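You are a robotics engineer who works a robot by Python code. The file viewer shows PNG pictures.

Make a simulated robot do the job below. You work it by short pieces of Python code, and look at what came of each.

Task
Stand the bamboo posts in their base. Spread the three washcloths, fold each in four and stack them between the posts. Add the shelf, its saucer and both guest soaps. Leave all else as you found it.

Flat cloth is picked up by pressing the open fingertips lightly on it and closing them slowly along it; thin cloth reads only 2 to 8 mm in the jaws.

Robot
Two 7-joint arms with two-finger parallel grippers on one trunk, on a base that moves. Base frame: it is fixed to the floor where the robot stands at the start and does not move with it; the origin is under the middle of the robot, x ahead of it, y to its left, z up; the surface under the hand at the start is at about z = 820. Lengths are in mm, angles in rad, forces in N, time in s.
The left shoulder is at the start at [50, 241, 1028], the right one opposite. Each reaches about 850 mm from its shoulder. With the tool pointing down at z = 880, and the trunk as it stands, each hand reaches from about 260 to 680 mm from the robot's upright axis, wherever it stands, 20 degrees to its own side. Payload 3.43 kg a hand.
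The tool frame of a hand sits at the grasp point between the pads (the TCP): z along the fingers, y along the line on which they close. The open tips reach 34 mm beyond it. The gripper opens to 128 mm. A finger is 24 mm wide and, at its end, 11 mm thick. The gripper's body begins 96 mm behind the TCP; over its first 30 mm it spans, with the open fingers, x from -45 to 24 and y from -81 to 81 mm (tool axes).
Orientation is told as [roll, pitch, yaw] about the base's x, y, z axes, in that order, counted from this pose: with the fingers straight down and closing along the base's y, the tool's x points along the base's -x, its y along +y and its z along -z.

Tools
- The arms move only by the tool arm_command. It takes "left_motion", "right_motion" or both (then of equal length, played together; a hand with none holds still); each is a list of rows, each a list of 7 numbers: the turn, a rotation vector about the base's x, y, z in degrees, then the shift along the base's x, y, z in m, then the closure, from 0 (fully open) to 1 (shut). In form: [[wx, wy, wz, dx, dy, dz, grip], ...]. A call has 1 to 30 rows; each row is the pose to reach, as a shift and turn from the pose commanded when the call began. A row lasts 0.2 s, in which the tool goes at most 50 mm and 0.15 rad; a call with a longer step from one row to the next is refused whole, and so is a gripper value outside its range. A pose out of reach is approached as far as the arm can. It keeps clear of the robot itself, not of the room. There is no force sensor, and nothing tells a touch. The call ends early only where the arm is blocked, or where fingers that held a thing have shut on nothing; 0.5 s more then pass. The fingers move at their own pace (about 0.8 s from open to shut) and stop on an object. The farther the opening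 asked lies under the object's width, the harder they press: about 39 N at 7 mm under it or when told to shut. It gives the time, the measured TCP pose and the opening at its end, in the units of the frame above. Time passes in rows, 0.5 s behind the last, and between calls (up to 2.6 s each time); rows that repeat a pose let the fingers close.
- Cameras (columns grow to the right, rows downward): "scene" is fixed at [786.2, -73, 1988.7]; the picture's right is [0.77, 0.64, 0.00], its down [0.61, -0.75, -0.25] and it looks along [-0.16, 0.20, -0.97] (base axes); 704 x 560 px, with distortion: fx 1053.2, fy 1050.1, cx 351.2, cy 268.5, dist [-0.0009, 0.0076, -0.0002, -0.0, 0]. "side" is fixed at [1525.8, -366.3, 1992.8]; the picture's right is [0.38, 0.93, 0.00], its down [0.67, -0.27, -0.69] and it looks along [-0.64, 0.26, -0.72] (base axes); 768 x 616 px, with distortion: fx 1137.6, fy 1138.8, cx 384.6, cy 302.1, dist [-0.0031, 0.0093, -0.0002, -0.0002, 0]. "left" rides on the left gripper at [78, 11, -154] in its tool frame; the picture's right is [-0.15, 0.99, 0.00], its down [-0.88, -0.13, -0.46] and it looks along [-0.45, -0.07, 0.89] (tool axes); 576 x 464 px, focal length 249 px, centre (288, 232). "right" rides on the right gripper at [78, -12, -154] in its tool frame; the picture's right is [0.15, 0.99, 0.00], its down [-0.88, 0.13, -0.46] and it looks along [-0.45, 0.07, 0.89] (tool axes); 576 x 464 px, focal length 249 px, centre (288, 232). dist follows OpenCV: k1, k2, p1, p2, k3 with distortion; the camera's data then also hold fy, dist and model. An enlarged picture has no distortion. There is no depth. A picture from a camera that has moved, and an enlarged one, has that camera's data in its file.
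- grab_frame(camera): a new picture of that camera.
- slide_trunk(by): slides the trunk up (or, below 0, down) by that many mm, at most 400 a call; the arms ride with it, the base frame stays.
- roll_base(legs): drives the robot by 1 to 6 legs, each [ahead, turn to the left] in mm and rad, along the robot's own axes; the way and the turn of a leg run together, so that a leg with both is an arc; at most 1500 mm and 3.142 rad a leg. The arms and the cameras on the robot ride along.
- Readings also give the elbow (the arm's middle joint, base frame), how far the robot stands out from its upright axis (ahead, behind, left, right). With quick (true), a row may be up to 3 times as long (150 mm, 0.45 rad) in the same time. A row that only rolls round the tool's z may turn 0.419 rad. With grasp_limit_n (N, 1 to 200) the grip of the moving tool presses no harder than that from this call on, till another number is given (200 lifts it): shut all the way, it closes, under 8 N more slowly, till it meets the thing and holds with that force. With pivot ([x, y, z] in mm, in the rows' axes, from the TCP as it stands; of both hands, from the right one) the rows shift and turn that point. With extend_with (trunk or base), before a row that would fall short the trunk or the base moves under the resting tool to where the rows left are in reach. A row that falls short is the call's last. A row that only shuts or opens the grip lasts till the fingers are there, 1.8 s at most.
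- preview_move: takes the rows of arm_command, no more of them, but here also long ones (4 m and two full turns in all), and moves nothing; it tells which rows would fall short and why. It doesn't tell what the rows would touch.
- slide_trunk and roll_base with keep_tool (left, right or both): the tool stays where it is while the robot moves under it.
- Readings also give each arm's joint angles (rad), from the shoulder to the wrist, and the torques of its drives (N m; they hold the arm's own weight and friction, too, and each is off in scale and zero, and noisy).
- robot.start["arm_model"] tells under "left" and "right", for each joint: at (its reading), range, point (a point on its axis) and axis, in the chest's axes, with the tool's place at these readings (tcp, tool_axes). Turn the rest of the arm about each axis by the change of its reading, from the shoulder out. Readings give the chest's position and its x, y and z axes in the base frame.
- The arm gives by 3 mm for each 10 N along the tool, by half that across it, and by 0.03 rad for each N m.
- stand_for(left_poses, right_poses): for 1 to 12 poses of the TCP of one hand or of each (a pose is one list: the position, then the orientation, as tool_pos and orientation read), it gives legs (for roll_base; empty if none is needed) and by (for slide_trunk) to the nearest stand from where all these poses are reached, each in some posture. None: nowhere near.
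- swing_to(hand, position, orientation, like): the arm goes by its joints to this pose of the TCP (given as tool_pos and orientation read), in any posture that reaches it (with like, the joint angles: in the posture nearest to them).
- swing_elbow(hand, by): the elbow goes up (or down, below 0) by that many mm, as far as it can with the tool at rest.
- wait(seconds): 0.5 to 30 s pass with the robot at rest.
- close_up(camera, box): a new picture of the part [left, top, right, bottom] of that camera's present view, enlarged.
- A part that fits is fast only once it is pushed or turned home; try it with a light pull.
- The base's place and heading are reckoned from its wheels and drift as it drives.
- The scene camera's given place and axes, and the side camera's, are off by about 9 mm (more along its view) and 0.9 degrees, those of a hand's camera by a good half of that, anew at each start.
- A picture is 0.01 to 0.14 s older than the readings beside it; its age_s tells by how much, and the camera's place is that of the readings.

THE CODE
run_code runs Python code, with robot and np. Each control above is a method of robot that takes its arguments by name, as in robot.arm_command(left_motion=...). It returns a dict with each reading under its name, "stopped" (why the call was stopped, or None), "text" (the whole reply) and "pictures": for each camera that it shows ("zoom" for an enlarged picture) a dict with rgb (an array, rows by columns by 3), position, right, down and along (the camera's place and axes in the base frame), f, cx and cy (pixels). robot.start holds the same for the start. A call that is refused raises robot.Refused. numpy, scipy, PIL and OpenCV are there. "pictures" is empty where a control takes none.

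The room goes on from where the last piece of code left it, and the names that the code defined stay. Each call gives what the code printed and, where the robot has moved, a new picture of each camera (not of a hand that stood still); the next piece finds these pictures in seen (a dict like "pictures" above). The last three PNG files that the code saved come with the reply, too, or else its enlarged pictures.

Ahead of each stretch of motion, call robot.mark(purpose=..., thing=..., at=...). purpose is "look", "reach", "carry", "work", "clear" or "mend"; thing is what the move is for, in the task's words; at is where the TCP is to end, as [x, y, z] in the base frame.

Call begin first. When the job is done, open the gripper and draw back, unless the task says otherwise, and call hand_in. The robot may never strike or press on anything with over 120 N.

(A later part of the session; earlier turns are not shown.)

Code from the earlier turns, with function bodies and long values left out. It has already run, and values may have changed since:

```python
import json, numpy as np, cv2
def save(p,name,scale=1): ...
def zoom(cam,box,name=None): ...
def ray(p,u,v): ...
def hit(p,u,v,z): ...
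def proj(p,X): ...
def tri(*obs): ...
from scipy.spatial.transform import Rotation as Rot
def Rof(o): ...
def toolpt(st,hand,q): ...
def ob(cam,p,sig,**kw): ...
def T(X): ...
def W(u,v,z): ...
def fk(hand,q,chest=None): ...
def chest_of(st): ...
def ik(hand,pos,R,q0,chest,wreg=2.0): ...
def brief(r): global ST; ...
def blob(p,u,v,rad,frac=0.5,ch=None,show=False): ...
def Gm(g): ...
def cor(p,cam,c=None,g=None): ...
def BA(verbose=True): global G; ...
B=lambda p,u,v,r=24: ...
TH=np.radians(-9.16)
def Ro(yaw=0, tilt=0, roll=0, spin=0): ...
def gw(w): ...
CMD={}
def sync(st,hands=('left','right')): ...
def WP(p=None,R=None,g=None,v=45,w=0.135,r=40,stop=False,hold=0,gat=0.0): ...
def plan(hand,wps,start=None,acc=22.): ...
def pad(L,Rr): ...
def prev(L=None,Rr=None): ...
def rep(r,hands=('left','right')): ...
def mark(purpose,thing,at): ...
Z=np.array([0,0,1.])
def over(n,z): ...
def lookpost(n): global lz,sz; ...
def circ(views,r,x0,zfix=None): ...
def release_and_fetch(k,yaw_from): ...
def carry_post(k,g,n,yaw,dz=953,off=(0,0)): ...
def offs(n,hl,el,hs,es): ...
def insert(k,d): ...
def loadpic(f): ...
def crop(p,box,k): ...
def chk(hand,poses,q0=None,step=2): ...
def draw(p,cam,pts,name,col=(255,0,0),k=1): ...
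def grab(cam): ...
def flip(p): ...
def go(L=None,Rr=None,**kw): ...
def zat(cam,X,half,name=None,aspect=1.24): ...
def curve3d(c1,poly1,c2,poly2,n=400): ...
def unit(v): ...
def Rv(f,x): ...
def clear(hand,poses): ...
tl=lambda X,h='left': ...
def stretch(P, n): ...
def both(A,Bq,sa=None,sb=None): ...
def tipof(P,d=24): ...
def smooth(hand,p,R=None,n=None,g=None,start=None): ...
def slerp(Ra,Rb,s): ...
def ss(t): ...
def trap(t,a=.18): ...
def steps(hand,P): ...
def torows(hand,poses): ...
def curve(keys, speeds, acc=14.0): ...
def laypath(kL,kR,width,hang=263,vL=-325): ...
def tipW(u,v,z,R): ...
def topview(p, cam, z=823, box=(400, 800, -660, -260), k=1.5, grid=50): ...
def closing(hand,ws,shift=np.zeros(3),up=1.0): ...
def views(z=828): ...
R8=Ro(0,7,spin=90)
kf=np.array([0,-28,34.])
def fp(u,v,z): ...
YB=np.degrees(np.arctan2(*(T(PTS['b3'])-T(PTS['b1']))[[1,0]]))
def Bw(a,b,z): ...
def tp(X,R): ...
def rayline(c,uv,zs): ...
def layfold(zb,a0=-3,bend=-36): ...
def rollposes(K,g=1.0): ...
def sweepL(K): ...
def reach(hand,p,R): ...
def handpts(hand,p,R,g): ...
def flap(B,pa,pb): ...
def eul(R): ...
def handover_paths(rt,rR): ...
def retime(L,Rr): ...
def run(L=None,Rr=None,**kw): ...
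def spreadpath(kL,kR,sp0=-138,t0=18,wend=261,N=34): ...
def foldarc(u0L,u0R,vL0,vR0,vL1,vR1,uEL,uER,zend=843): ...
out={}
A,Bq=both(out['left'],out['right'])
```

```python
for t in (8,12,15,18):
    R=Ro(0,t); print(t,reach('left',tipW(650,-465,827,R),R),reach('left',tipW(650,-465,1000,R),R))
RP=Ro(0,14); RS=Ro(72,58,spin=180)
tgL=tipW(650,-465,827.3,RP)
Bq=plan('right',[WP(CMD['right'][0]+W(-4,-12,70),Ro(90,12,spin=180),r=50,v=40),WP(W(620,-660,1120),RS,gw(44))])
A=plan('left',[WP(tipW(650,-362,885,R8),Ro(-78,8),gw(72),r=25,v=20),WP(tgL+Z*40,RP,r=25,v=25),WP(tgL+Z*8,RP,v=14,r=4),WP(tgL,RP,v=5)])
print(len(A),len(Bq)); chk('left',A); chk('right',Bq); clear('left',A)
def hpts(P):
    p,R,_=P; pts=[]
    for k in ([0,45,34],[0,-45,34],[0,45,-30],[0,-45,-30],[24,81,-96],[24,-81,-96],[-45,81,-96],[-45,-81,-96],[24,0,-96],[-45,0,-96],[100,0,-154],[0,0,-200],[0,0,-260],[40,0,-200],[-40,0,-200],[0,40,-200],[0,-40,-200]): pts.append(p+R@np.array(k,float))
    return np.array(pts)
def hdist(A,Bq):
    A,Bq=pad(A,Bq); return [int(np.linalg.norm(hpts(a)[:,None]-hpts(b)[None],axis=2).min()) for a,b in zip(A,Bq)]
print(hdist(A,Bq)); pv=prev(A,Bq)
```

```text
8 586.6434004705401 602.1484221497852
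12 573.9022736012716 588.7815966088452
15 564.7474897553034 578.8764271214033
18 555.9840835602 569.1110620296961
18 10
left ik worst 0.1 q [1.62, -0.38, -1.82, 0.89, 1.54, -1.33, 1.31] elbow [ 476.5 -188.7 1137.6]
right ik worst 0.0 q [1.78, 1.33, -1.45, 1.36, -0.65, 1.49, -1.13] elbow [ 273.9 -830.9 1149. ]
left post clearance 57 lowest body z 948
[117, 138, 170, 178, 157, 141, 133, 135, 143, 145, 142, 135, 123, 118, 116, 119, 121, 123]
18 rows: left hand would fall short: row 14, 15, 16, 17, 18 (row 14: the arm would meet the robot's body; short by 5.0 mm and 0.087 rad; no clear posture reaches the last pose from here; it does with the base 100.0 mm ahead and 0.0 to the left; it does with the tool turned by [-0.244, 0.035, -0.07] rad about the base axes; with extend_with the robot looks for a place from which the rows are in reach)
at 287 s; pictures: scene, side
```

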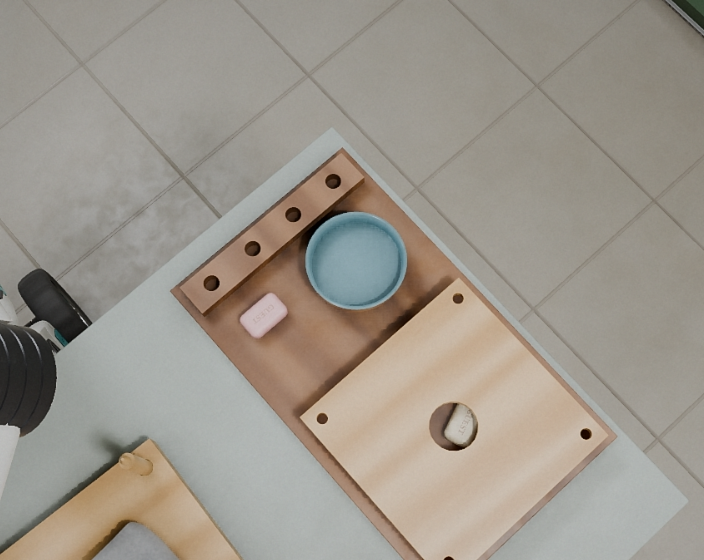

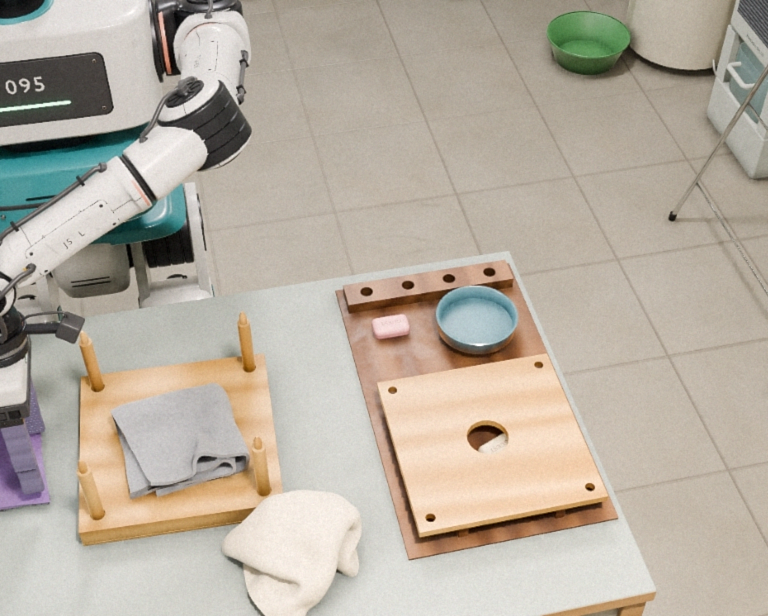

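```python
s1=zat('side',W(840,-50,840),110,'s.png'); s2=zat('side',W(660,-170,870),130,'s2.png')
print({k:v['range'] for k,v in enumerate(robot.start['arm_model']['right']['joints'])} if 'joints' in robot.start['arm_model']['right'] else robot.start['arm_model']['right'].keys())
```

```text
dict_keys(['at', 'range', 'point', 'axis', 'slides', 'tcp', 'tool_axes'])
at 287 s; pictures: s.png, s2.png
```

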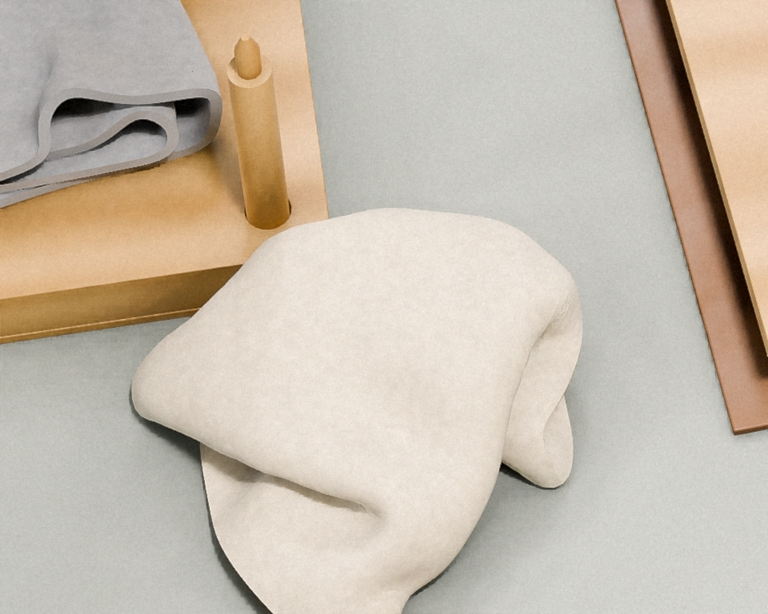

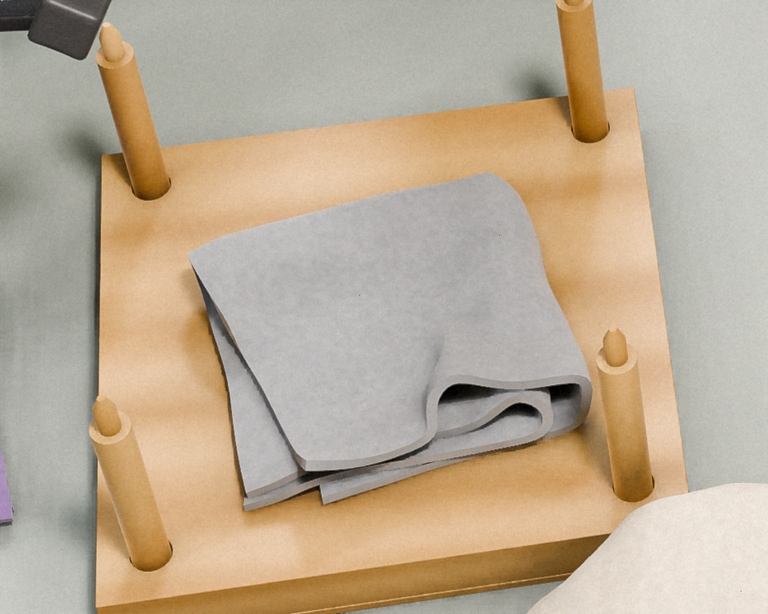

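```python
RP=Ro(0,-6); tgR=tipW(650,-479,826,RP)
A=plan('left',[WP(W(650,-335,1015),Ro(-85,8),gw(70),r=70,v=40),WP(W(690,-70,1030),Ro(-25,16),r=80,v=45),WP(W(765,45,1005),Ro(0,22),v=35)])
Bq=plan('right',[WP(tipW(652,-570,880,R8),Ro(-78,0),gw(70),r=25,v=20),WP(tgR+Z*40,RP,r=25,v=25),WP(tgR+Z*8,RP,v=14,r=4),WP(tgR,RP,v=5)])
print(len(A),len(Bq)); chk('left',A); chk('right',Bq); clear('left',A); print(hdist(A,Bq)); pv=prev(A,Bq)
# carry
def Rq(yaw,t=-6,r=0): return Ro(yaw,t,roll=r)
def carry_near(st,zl=978,b=-16,zs=957):
    y1=-90+YB
    wp=[WP(tipW(650,-479,zl-20,st[1]),st[1],v=22,r=25),WP(tipW(575,-450,zl,Rq(-35)),Rq(-35),v=30,r=50),WP(tipW(470,-370,zl,Rq(-80)),Rq(-80),v=30,r=70),WP(tp(Bw(-188,b,zs+4),Rq(y1)),Rq(y1),v=26)]
    return plan('right',wp,start=st,acc=9)
Cq=carry_near((tgR+Z,RP,1.0)); print(len(Cq)); chk('right',Bq+Cq); clear('right',Cq)
def sweepN(K):
    out=[]
    for a,b,z,t,r_ in K:
        R=Ro(-90+YB,t,roll=r_); out.append((tp(Bw(a,b,z),R),R,1.0))
    return out
Sq=sweepN(curve([[-188,-16,961,-6,0],[-140,-16,956,-6,0],[-70,-16,955,-6,0],[-12,-16,944,-7,0],[24,-16,915,-8,0],[37,-16,896,-9,0]],[14,20,20,18,14,8]))
print(len(Sq)); chk('right',Bq+Cq+Sq); clear('right',Sq); print([int(reach('right',p,R)) for p,R,_ in Sq]); print(hdist([A[-1]],Sq))
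pv=prev(A,Bq+Cq+Sq)
```

```text
17 17
left ik worst 0.0 q [2.12, 0.82, -2.13, 1.38, 1.77, -1.17, 0.5] elbow [ 399.5  161.1 1234.4]
right ik worst 0.0 q [1.6, 0.55, -1.72, 1.4, -1.45, 1.51, -2.33] elbow [ 461.3 -683.7 1132.7]
left post clearance 37 lowest body z 987
[107, 97, 99, 120, 131, 151, 177, 207, 227, 242, 260, 282, 308, 332, 358, 377, 386]
17 rows: every row is in reach
26
right ik worst 0.0 q [2.05, -0.03, -1.68, 1.68, -1.11, 1.3, 0.11] elbow [ 465.2 -506.9 1269.3]
right post clearance 66 lowest body z 962
15
right ik worst 0.0 q [1.74, -0.2, -1.79, 0.75, -1.18, 1.39, -0.63] elbow [ 487.9 -456.7 1172.3]
right post clearance 62 lowest body z 1017
[442, 452, 463, 476, 490, 504, 519, 532, 544, 555, 564, 571, 577, 580, 582]
[203, 192, 181, 169, 160, 152, 147, 134, 122, 111, 101, 94, 89, 87, 87]
58 rows: every row is in reach
at 287 s; pictures: scene, side
```

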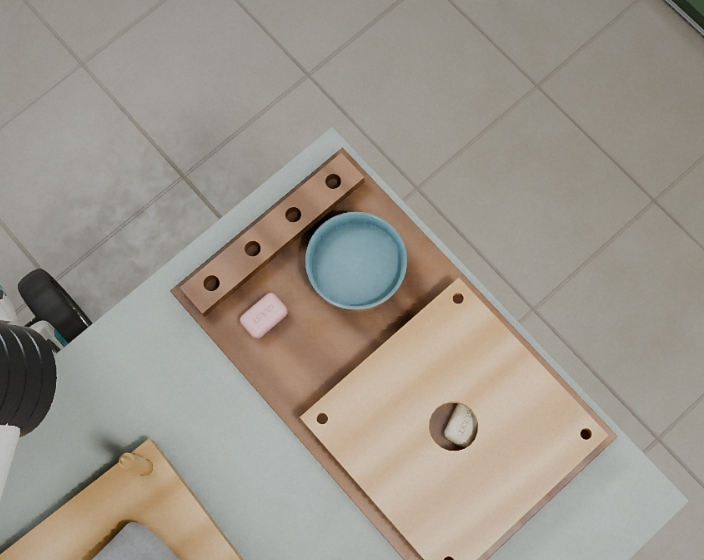

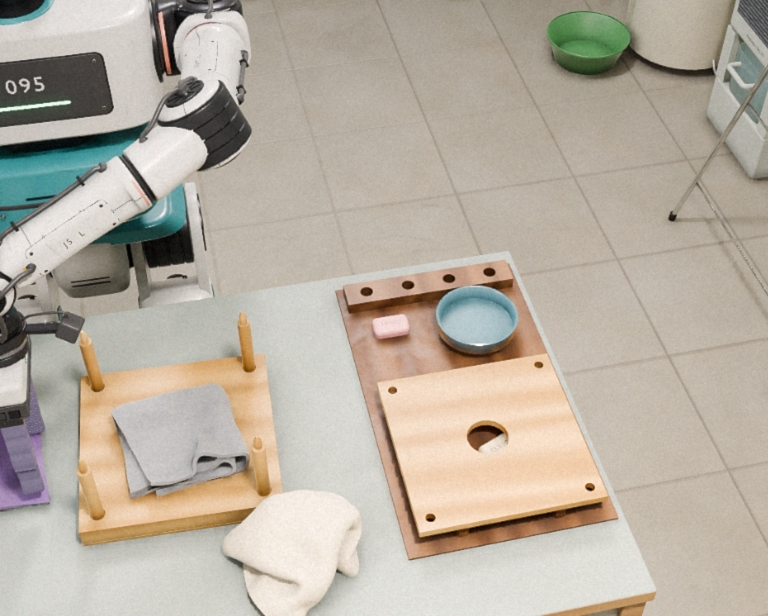

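```python
mark('reach','purple washcloth',tgR)
run(A,Bq)
run(None,closing('right',[62,54,46,38,30,22,14,6,0])+[(tgR+Z,RP,1.0)],grasp_limit_n=25)
rz=zat('right',tipW(650,-479,826,RP)+RP[:,2]*34,110,'r.png')
```

```text
t 290.9 left uvz [ 765.    46.  1005.3] err [0.  1.  0.3] [-0.3  0.  -0.2] w 70.0 q [2.12, 0.82, -2.14, 1.37, 1.78, -1.16, 0.49] elb [ 398.4  161.5 1235. ] tq [12.42, -3.85, 5.65, -1.58, -0.32, 0.31, 0.06]
t 290.9 right uvz [ 653.7 -478.4  861.7] err [0.1 0.6 1.9] [-0.1  0.   0.2] w 69.4 q [1.61, 0.55, -1.73, 1.4, -1.44, 1.51, -2.33] elb [ 461.7 -683.2 1135. ] tq [14.68, 0.27, 5.51, 0.09, 0.05, -0.09, -0.01]
t 296.3 right uvz [ 653.1 -479.3  862.5] err [-0.4 -0.3  1.7] [-0.3 -0.2 -0.2] w 8.4 q [1.61, 0.56, -1.73, 1.41, -1.44, 1.51, -2.32] elb [ 460.8 -684.4 1135. ] tq [13.65, 0.23, 5.42, 0.01, 0.52, -0.07, -0.04]
at 296 s; pictures: scene, right, left, side, r.png
```

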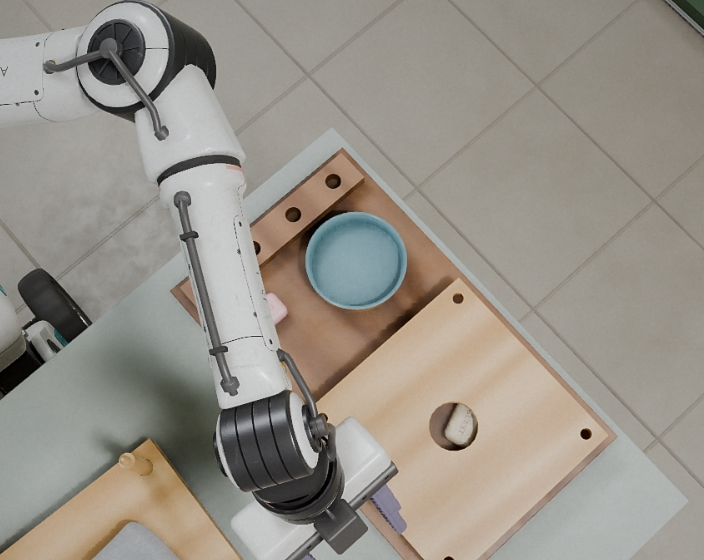

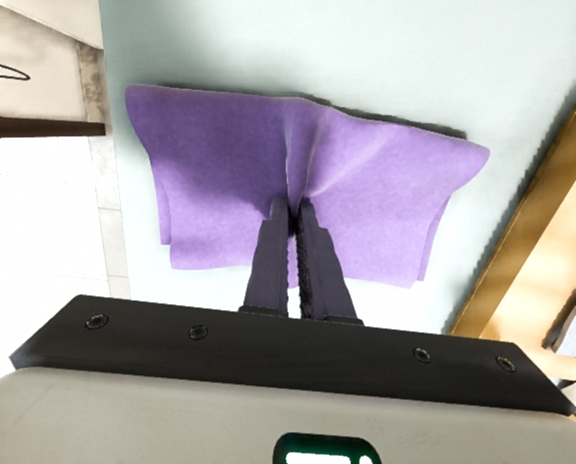

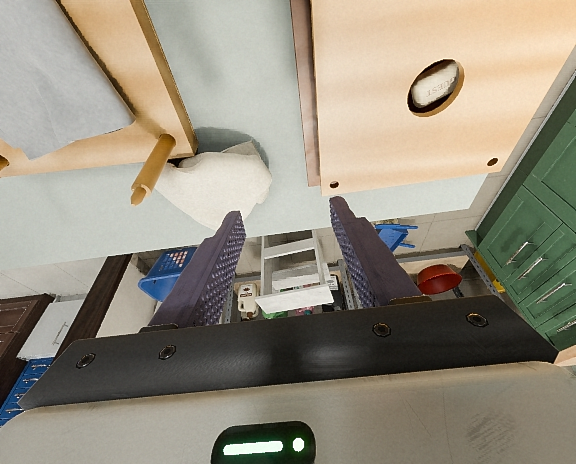

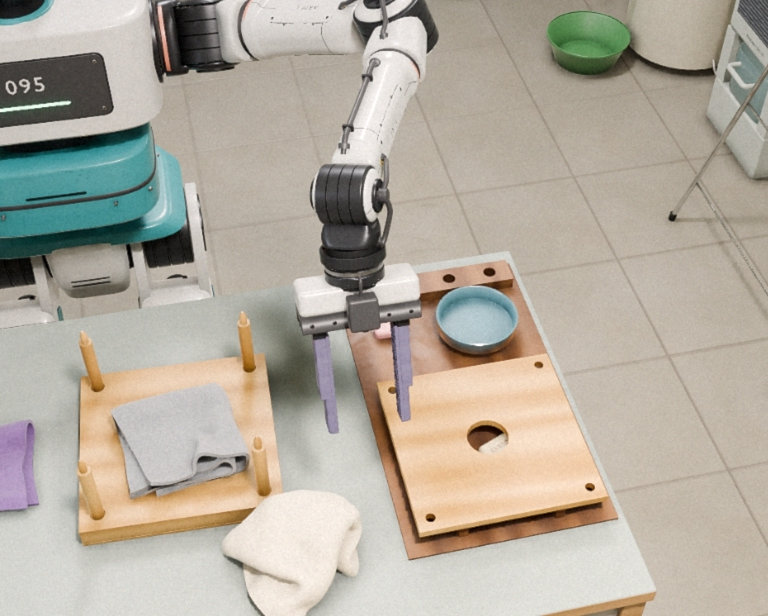

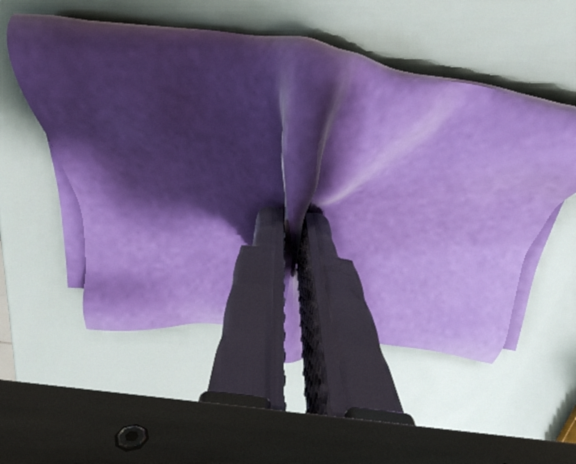

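```python
r0=grab('right'); save(topview(r0,'right',825,box=(520,760,-640,-300),k=2.5),'z1.png')
rz=zat('right',tipW(650,-479,826,RP)+RP[:,2]*30,35,'r.png')
```

```text
at 296 s; pictures: z1.png, r.png
```

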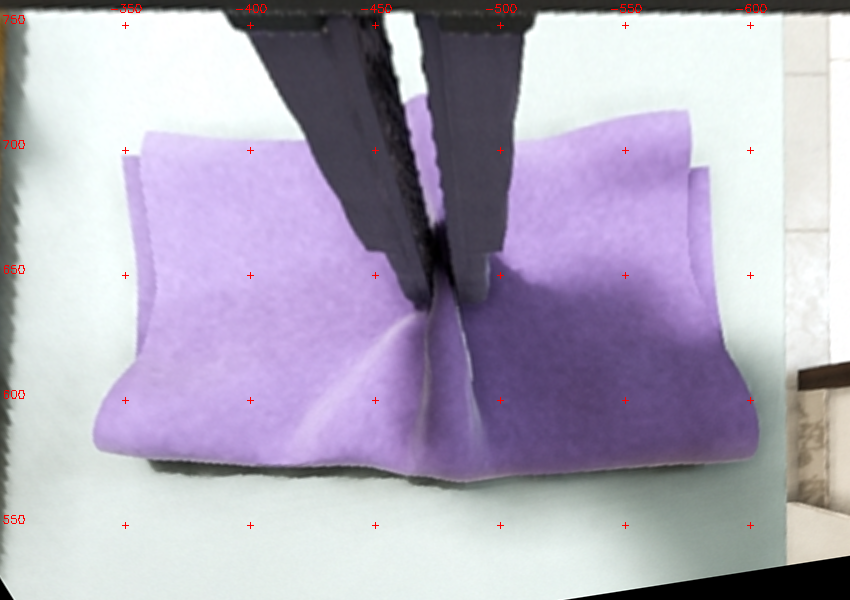

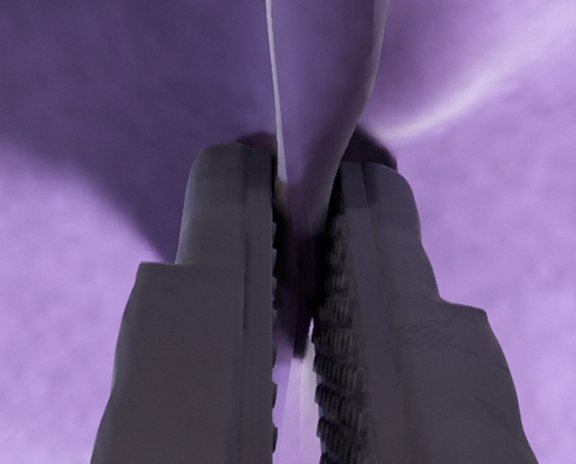

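```python
y1=-90+YB
mark('carry','purple washcloth',tp(Bw(-188,-16,961),Rq(y1)))
L1=plan('right',[WP(tipW(648,-479,965,RP),RP,v=24)],acc=10)
r=run(None,L1)
w=r['right_opening'] if 'right_opening' in r else None
print([k for k in r.keys()])
rz=zat('right',CMD['right'][0]+RP[:,2]*70,130,'r.png')
```

```text
t 298.3 right uvz [ 651.1 -478.2  999.8] err [-0.4  0.8  1. ] [-0.1 -0.2 -0.2] w 8.2 q [1.83, 0.54, -1.64, 1.36, -1.29, 1.75, -2.32] elb [ 454.9 -679.2 1198. ] tq [15.72, 0.06, 5.82, -0.66, 0.07, 0.1, -0.01]
['stopped', 'text', 't', 'left_tool_pos', 'left_orientation', 'left_gripper_width', 'left_joint angles', 'left_joint torques', 'left_elbow', 'right_tool_pos', 'right_orientation', 'right_gripper_width', 'right_joint angles', 'right_joint torques', 'right_elbow', "right joints allow a turn about the tool's z of", 'trunk travel left (down, up)', 'robot x, y, heading', 'stands out', 'chest position', 'chest axes', 'pictures']
at 299 s; pictures: scene, right, side, r.png
```

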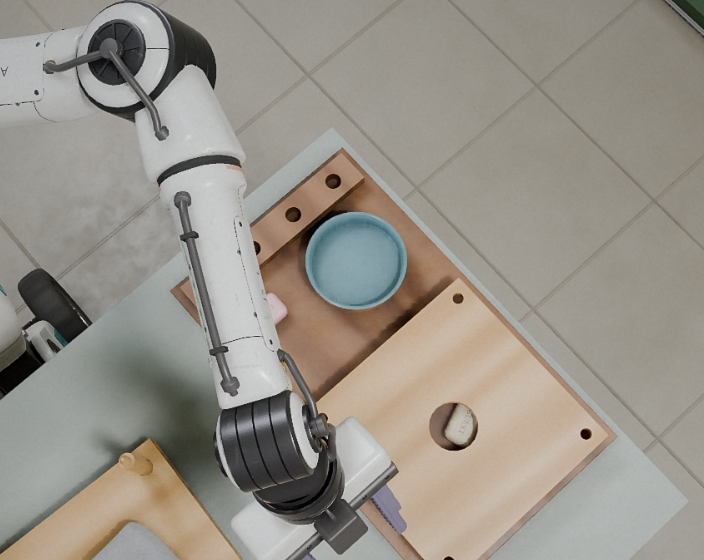

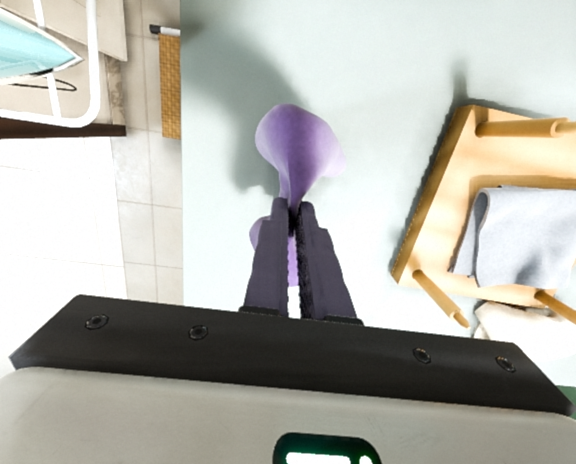

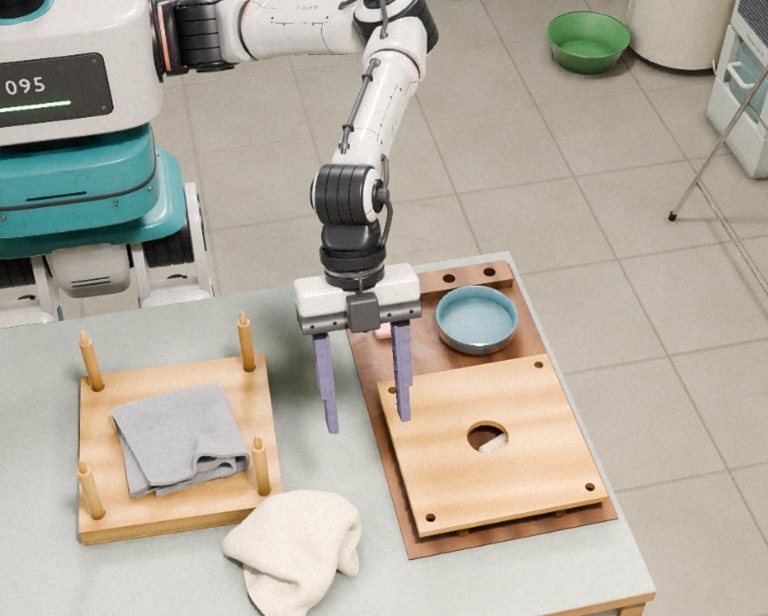

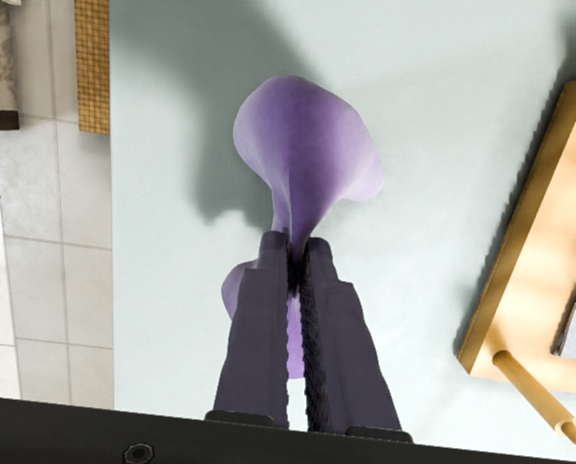

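```python
zl=976
wp=[WP(tipW(575,-452,zl,Rq(-35)),Rq(-35),v=30,r=50),WP(tipW(468,-372,zl,Rq(-80)),Rq(-80),v=30,r=70),WP(tp(Bw(-188,-16,968),Rq(y1)),Rq(y1),v=26)]
Cq=plan('right',wp,acc=9)
go(None,Cq)
Xh=Bw(-188,-16,900)
sz=zat('side',Xh,120,'s.png'); rz=zat('right',Xh,130,'r.png'); lz=zat('left',Xh,150,'l.png')
```

```text
21 rows: every row is in reach
t 306.2 right uvz [ 465.3 -183.8 1002. ] err [-0.2  0.4  0.2] [-0.  -0.1  0.2] w 7.8 q [2.06, -0.03, -1.67, 1.68, -1.1, 1.31, 0.1] elb [ 463.7 -507.7 1273. ] tq [12.25, 4.96, 6.04, -2.77, -0.12, -0.21, 0.05]
at 307 s; pictures: scene, right, side, s.png, r.png, l.png
```

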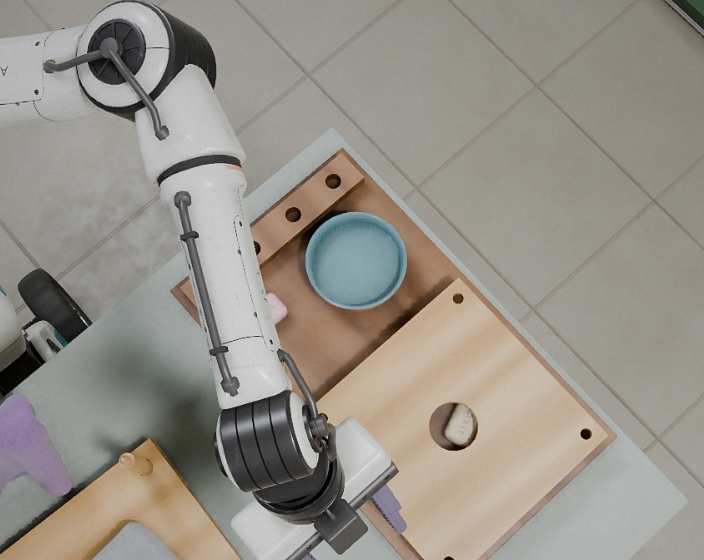

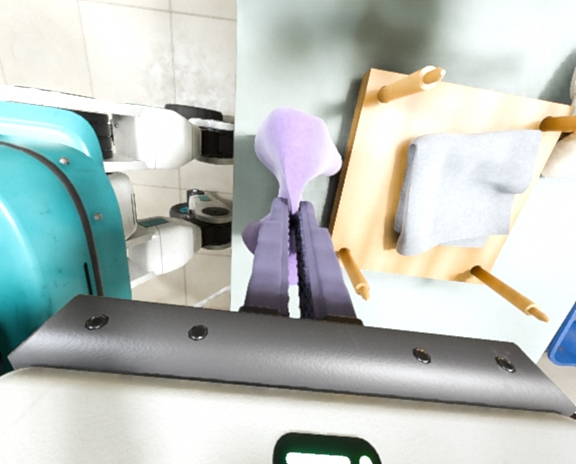

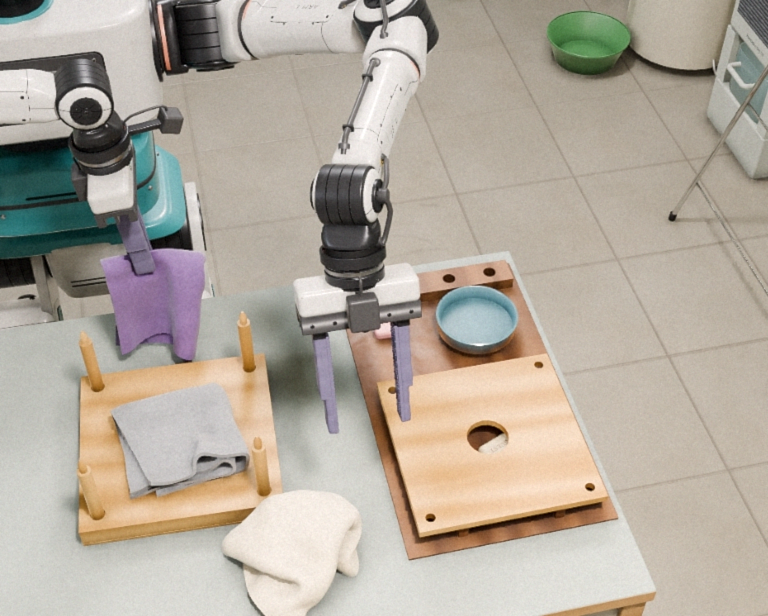

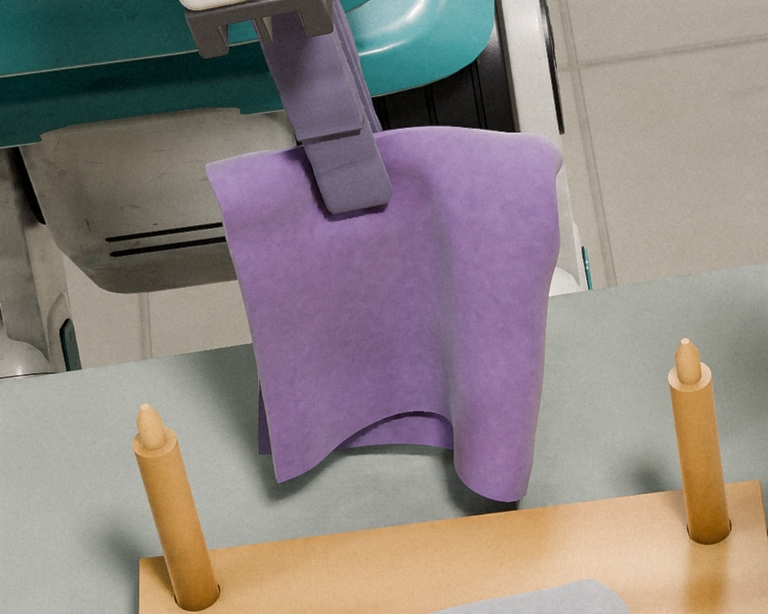

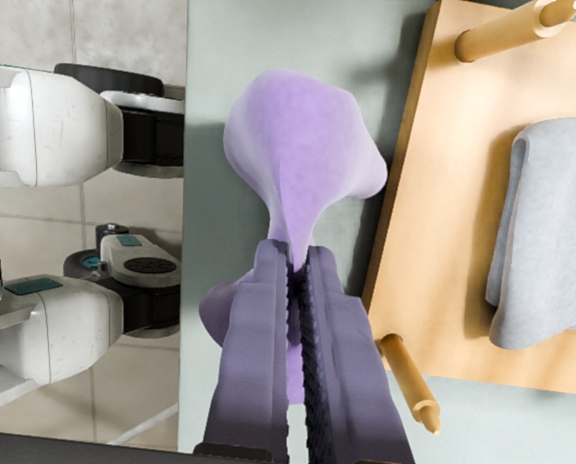

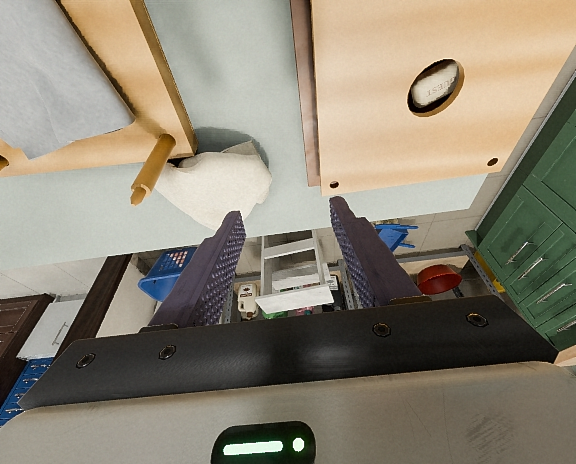

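```python
cs=cor(sz,'side'); Sc=cor(grab('scene'),'scene'); cr_=cor(rz,'right')
X,e=tri((cs,500,500),(Sc,57,495)); print('left corner',T(X),e)
def onu(c,px,py,u):
    o,d=ray(c,px,py); t=(u-T(o)[0])/T(d)[0]; return T(o+d*t)
for nm,q,u in (('mid',(420,412),468),('rc',(280,483),480),('rear r',(260,454),450),('rear mid',(400,445),452),('top r',(207,166),465),('top l',(560,150),465)): print(nm,onu(cs,*q,u))
S=cor(grab('side'),'side'); cg=cor(s2,'side')
for nm,q,z in (('nr',(190,256),868),('nl',(495,175),872),('fl',(585,380),885),('fr top',(305,462),866),('fr bot',(245,505),853)):
    X=hit(cg,*q,z); print(nm,T(X), np.round(Rot.from_euler('z',-(TH+np.radians(YB))).apply(X-Bw(0,0,0)),0))
X,e=tri((cg,495,177),(Sc,135,522)); print(T(X),e)
```

```text
left corner [ 522.5 -153.8  844.1] [5.2, 5.2]
mid [ 468.  -175.7  841. ]
rc [ 480.  -234.7  825.6]
rear r [ 450.  -243.2  812.2]
rear mid [ 452.  -187.4  806.4]
top r [ 465.  -234.   988.2]
top l [ 465.  -104.4  969.6]
nr [ 611.8 -249.3  868. ] [-39. -78. 868.]
nl [ 598.4 -115.8  872. ] [-58.  55. 872.]
fl [726.4 -92.3 885. ] [ 69.  84. 885.]
fr top [ 728.4 -209.4  866. ] [ 76. -33. 866.]
fr bot [ 734.9 -236.1  853. ] [ 84. -59. 853.]
[ 601.4 -113.1  873. ] [3.0, 3.0]
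at 307 s; pictures: none, as the robot has not moved
```

```python
Sq=sweepN(curve([[-188,-16,968,-6,0],[-160,-15,959,-6,0],[-70,-14,957,-6,0],[-8,-13,947,-7,0],[33,-13,919,-9,0],[50,-13,899,-11,0]],[12,18,20,18,14,8]))
mark('carry','purple washcloth',Sq[-1][0])
go(None,Sq)
Xh=Bw(0,0,885)
sz=zat('side',Xh,130,'s.png'); rz=zat('right',Xh,130,'r.png'); lz=zat('left',Xh,130,'l.png')
```

```text
16 rows: every row is in reach
t 311.0 right uvz [ 703.1 -194.9  932.7] err [-0.1 -0.1  0.3] [-0.3 -0.2  0.1] w 7.8 q [1.71, -0.22, -1.76, 0.67, -1.2, 1.4, -0.69] elb [ 487.2 -452.2 1167. ] tq [16.75, 1.43, 3.96, -1.5, -0.11, -0.29, 0.05]
at 311 s; pictures: scene, right, side, s.png, r.png, l.png
```

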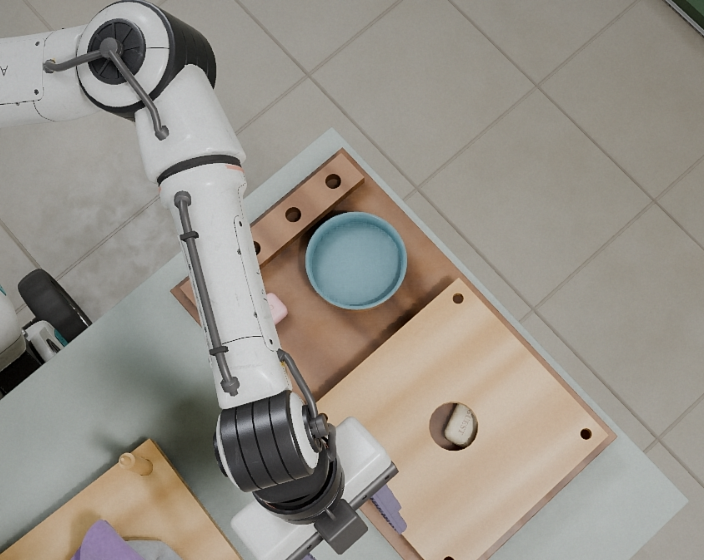

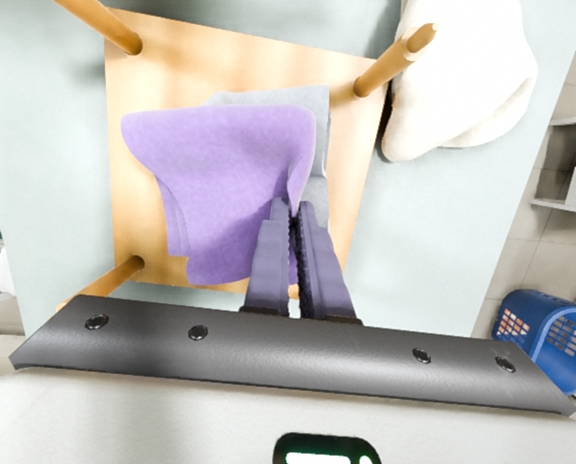

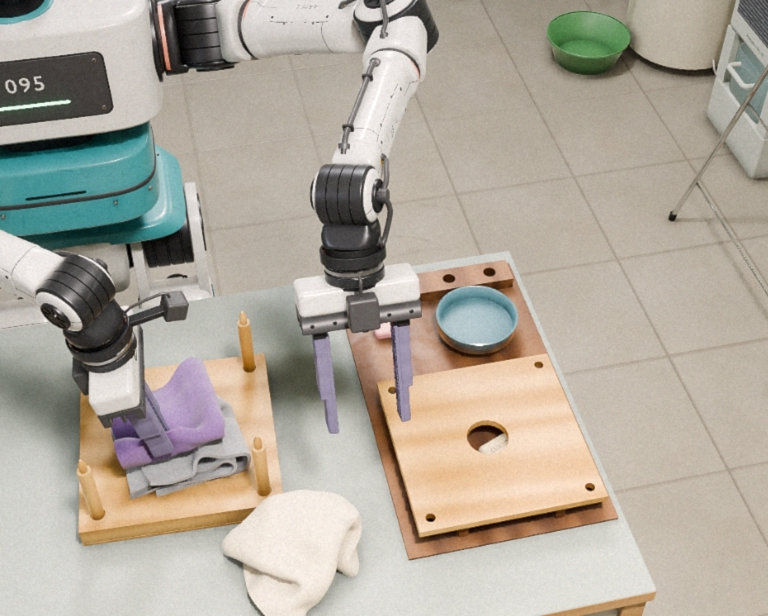

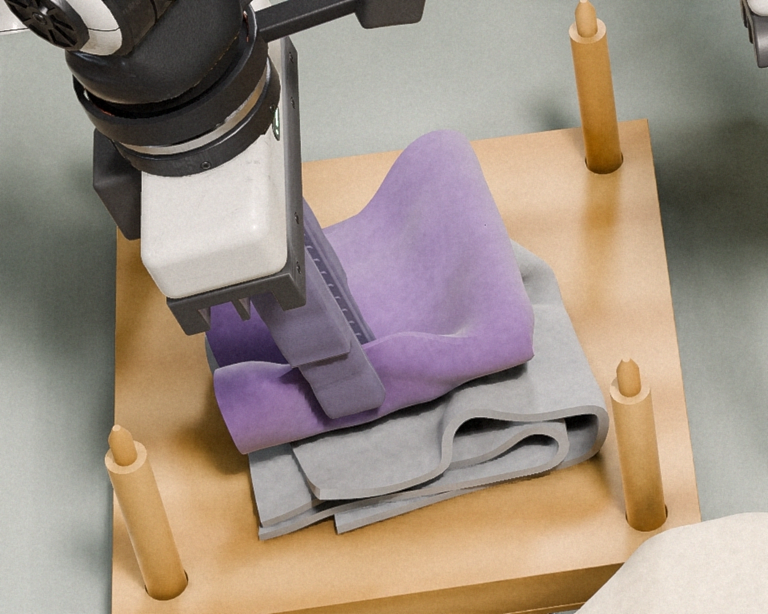

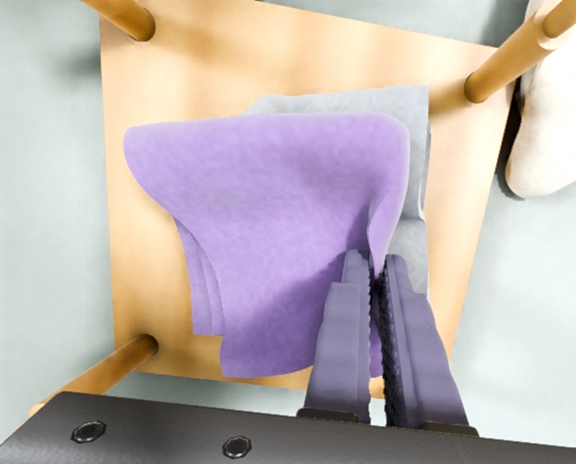

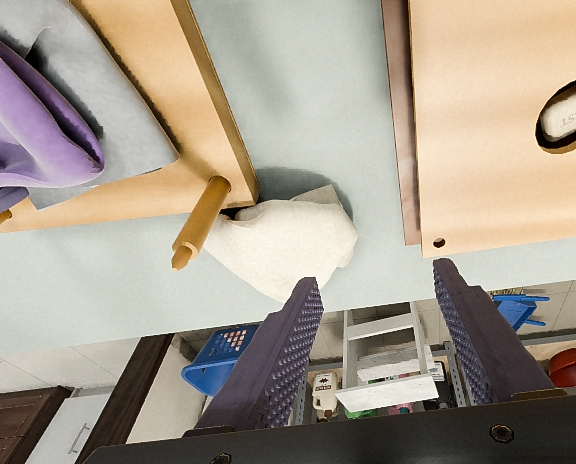

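```python
cs=cor(sz,'side'); Sc=cor(grab('scene'),'scene'); cr_=cor(rz,'right')
def ab(X): 
    q=Rot.from_euler('z',-(TH+np.radians(YB))).apply(X-Bw(0,0,0)); return np.round(q,0)
X,e=tri((cs,445,131),(Sc,101,520),(cr_,127,135)); print('near-left',ab(X),e)
X,e=tri((cs,533,345),(cr_,400,120)); print('far-left',ab(X),e)
for q,z in (((192,334),858),((222,334),862),((222,375),875),((175,217),860)): print(q,ab(hit(cr_,*q,z)))
r0=grab('right'); save(topview(r0,'right',880,box=(520,800,-310,-30),k=2.5),'z1.png')
l2=zoom('left',[0,20,190,170],'l.png')
```

```text
near-left [-73.  36. 908.] [4.5, 4.4, 0.1]
far-left [ 50.  61. 910.] [0.5, 0.5]
(192, 334) [-63. -81. 858.]
(222, 334) [-42. -77. 862.]
(222, 375) [ -36. -100.  875.]
(175, 217) [-73.  -4. 860.]
at 311 s; pictures: z1.png, l.png
```

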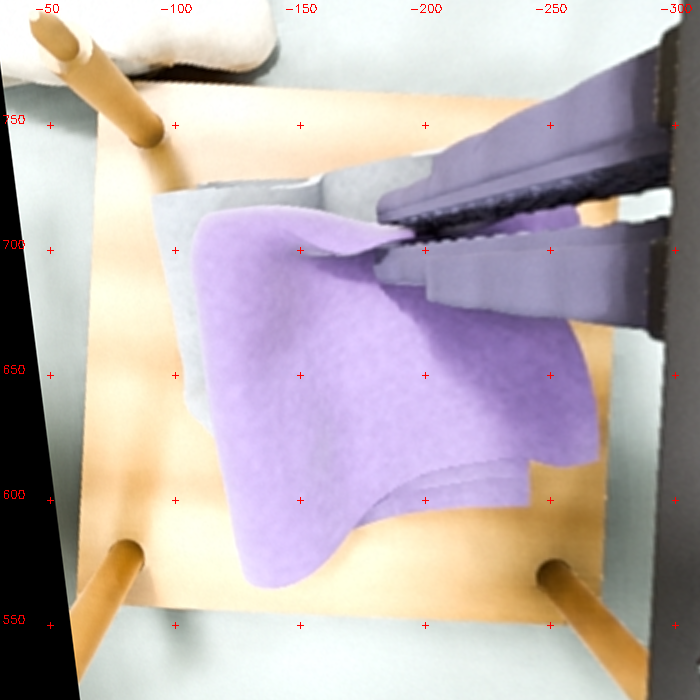

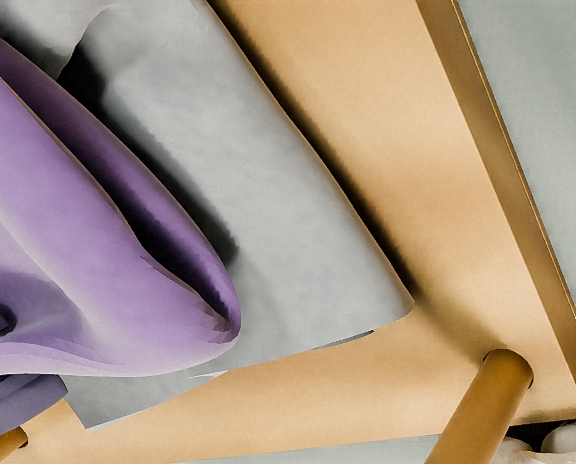

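```python
p0,R_,_=CMD['right']
Rr_=Ro(-90+YB,-12,roll=6)
Oq=[(p0,R_,gw(30)),(p0,R_,gw(56))]+plan('right',[WP(tp(Bw(68,-14,915),Rr_),Rr_,gw(56),v=10,r=10),WP(tp(Bw(70,-22,975),Rr_),Ro(-90+YB,-18,roll=8),gw(56),v=25)],start=(p0,R_,gw(56)))
print([int(reach('right',p,R)) for p,R,_ in Oq]); clear('right',Oq)
mark('clear','purple washcloth',Oq[-1][0])
go(None,Oq)
sz=zat('side',Xh,130,'s.png'); r0=grab('right'); save(topview(r0,'right',890,box=(520,800,-310,-30),k=2.5),'z1.png'); l2=zoom('left',[0,0,190,150],'l.png')
```

```text
[590, 590, 586, 582, 577, 572, 567, 565]
right post clearance 54 lowest body z 1017
8 rows: every row is in reach
t 313.7 right uvz [ 719.3 -204.9 1009.1] err [0.1 0.1 1. ] [-0.2 -0.3 -0.3] w 55.8 q [1.86, -0.05, -1.74, 0.92, -1.18, 1.27, -0.58] elb [ 487.4 -503.8 1213. ] tq [16.02, 2.1, 5.19, -1.68, 0.14, -0.25, 0.01]
at 314 s; pictures: scene, right, side, s.png, z1.png, l.png
```

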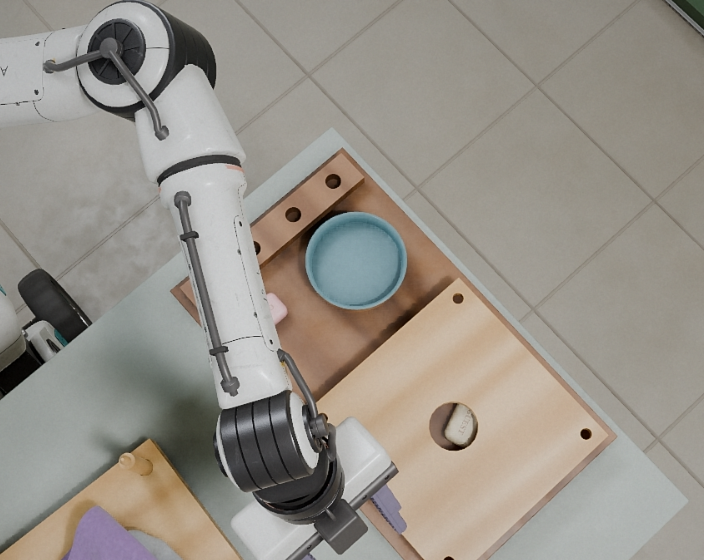

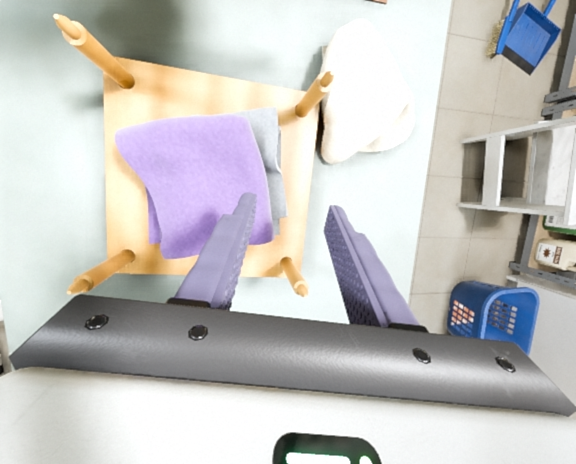

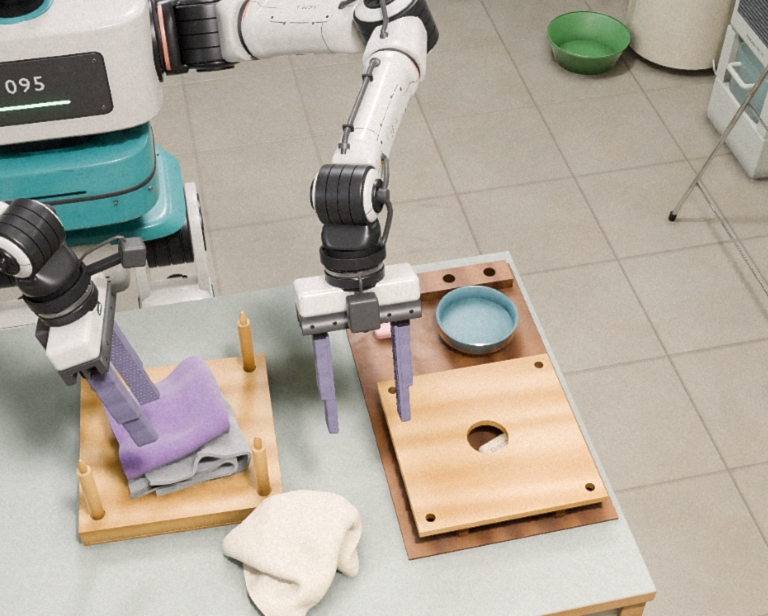

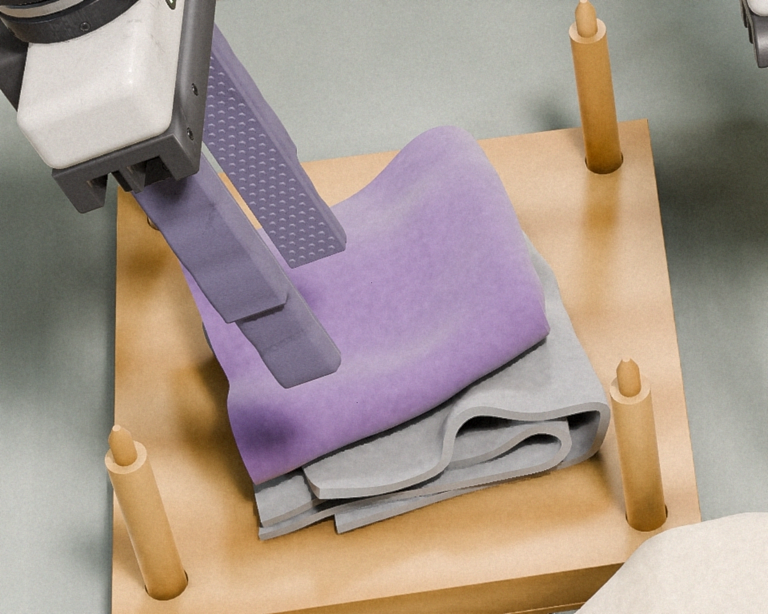

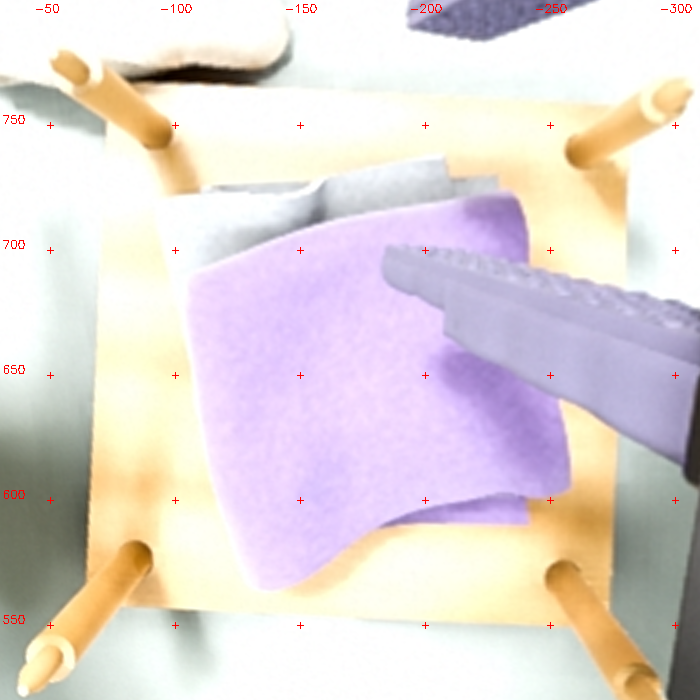

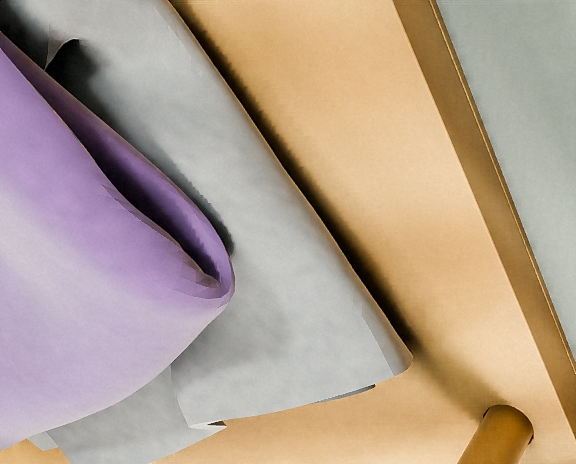

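```python
Xc=W(830,-45,840)
lz=zat('left',Xc,100,'l.png'); rz=zat('right',Xc,120,'r.png'); sz=zat('side',Xc,120,'s.png')
```

```text
at 314 s; pictures: l.png, r.png, s.png
```

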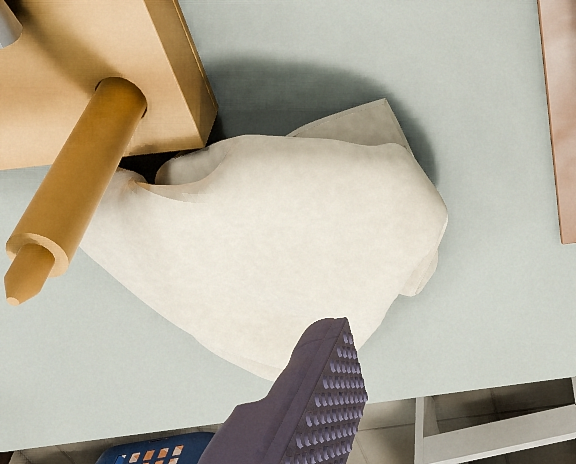

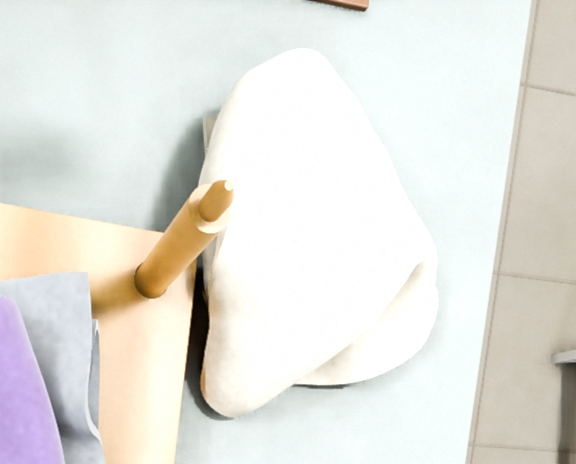

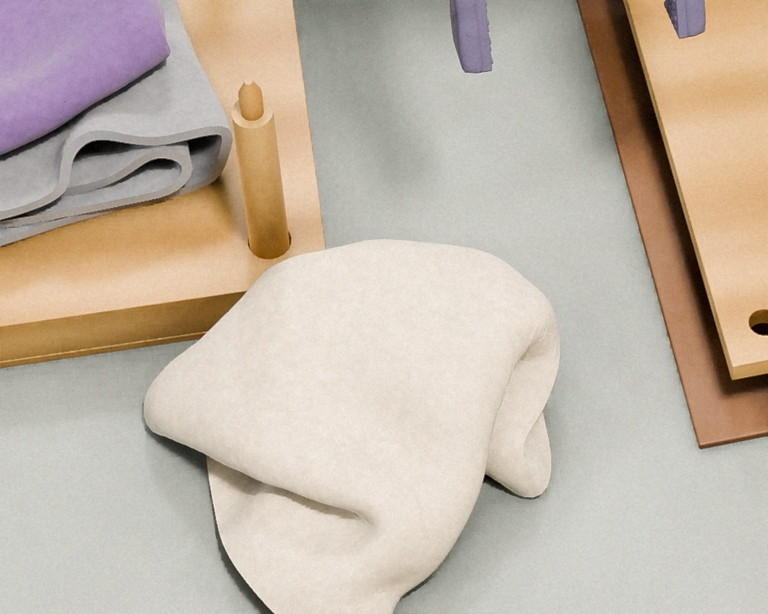

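```python
cs,cl,cr_=cor(sz,'side'),cor(lz,'left'),cor(rz,'right')
X,e=tri((cl,386,99),(cr_,204,119)); print('corner',T(X),e, T(hit(cl,386,99,824)))
for q in ((288,135),(335,113),(400,125),(412,155)): print(q,T(hit(cl,*q,824)))
print('left cam',T(cl['position']),'right cam',T(cr_['position']))
for z in (850,865,880):
    save(np.hstack([topview(lz,'left',z,box=(740,960,-160,60),k=2),topview(rz,'right',z,box=(740,960,-160,60),k=2),topview(sz,'side',z,box=(740,960,-160,60),k=2)]),'z%d.png'%z)
```

```text
corner [785.5   7.8 822.7] [0.0, 0.0] [784.8   8.  824. ]
(288, 135) [793.6 -34.9 824. ]
(335, 113) [787.3 -13.4 824. ]
(400, 125) [796.7  10.9 824. ]
(412, 155) [811.   12.7 824. ]
left cam [ 635.7   58.6 1115.7] right cam [ 683.8 -175.1 1170.8]
at 314 s; pictures: z850.png, z865.png, z880.png
```

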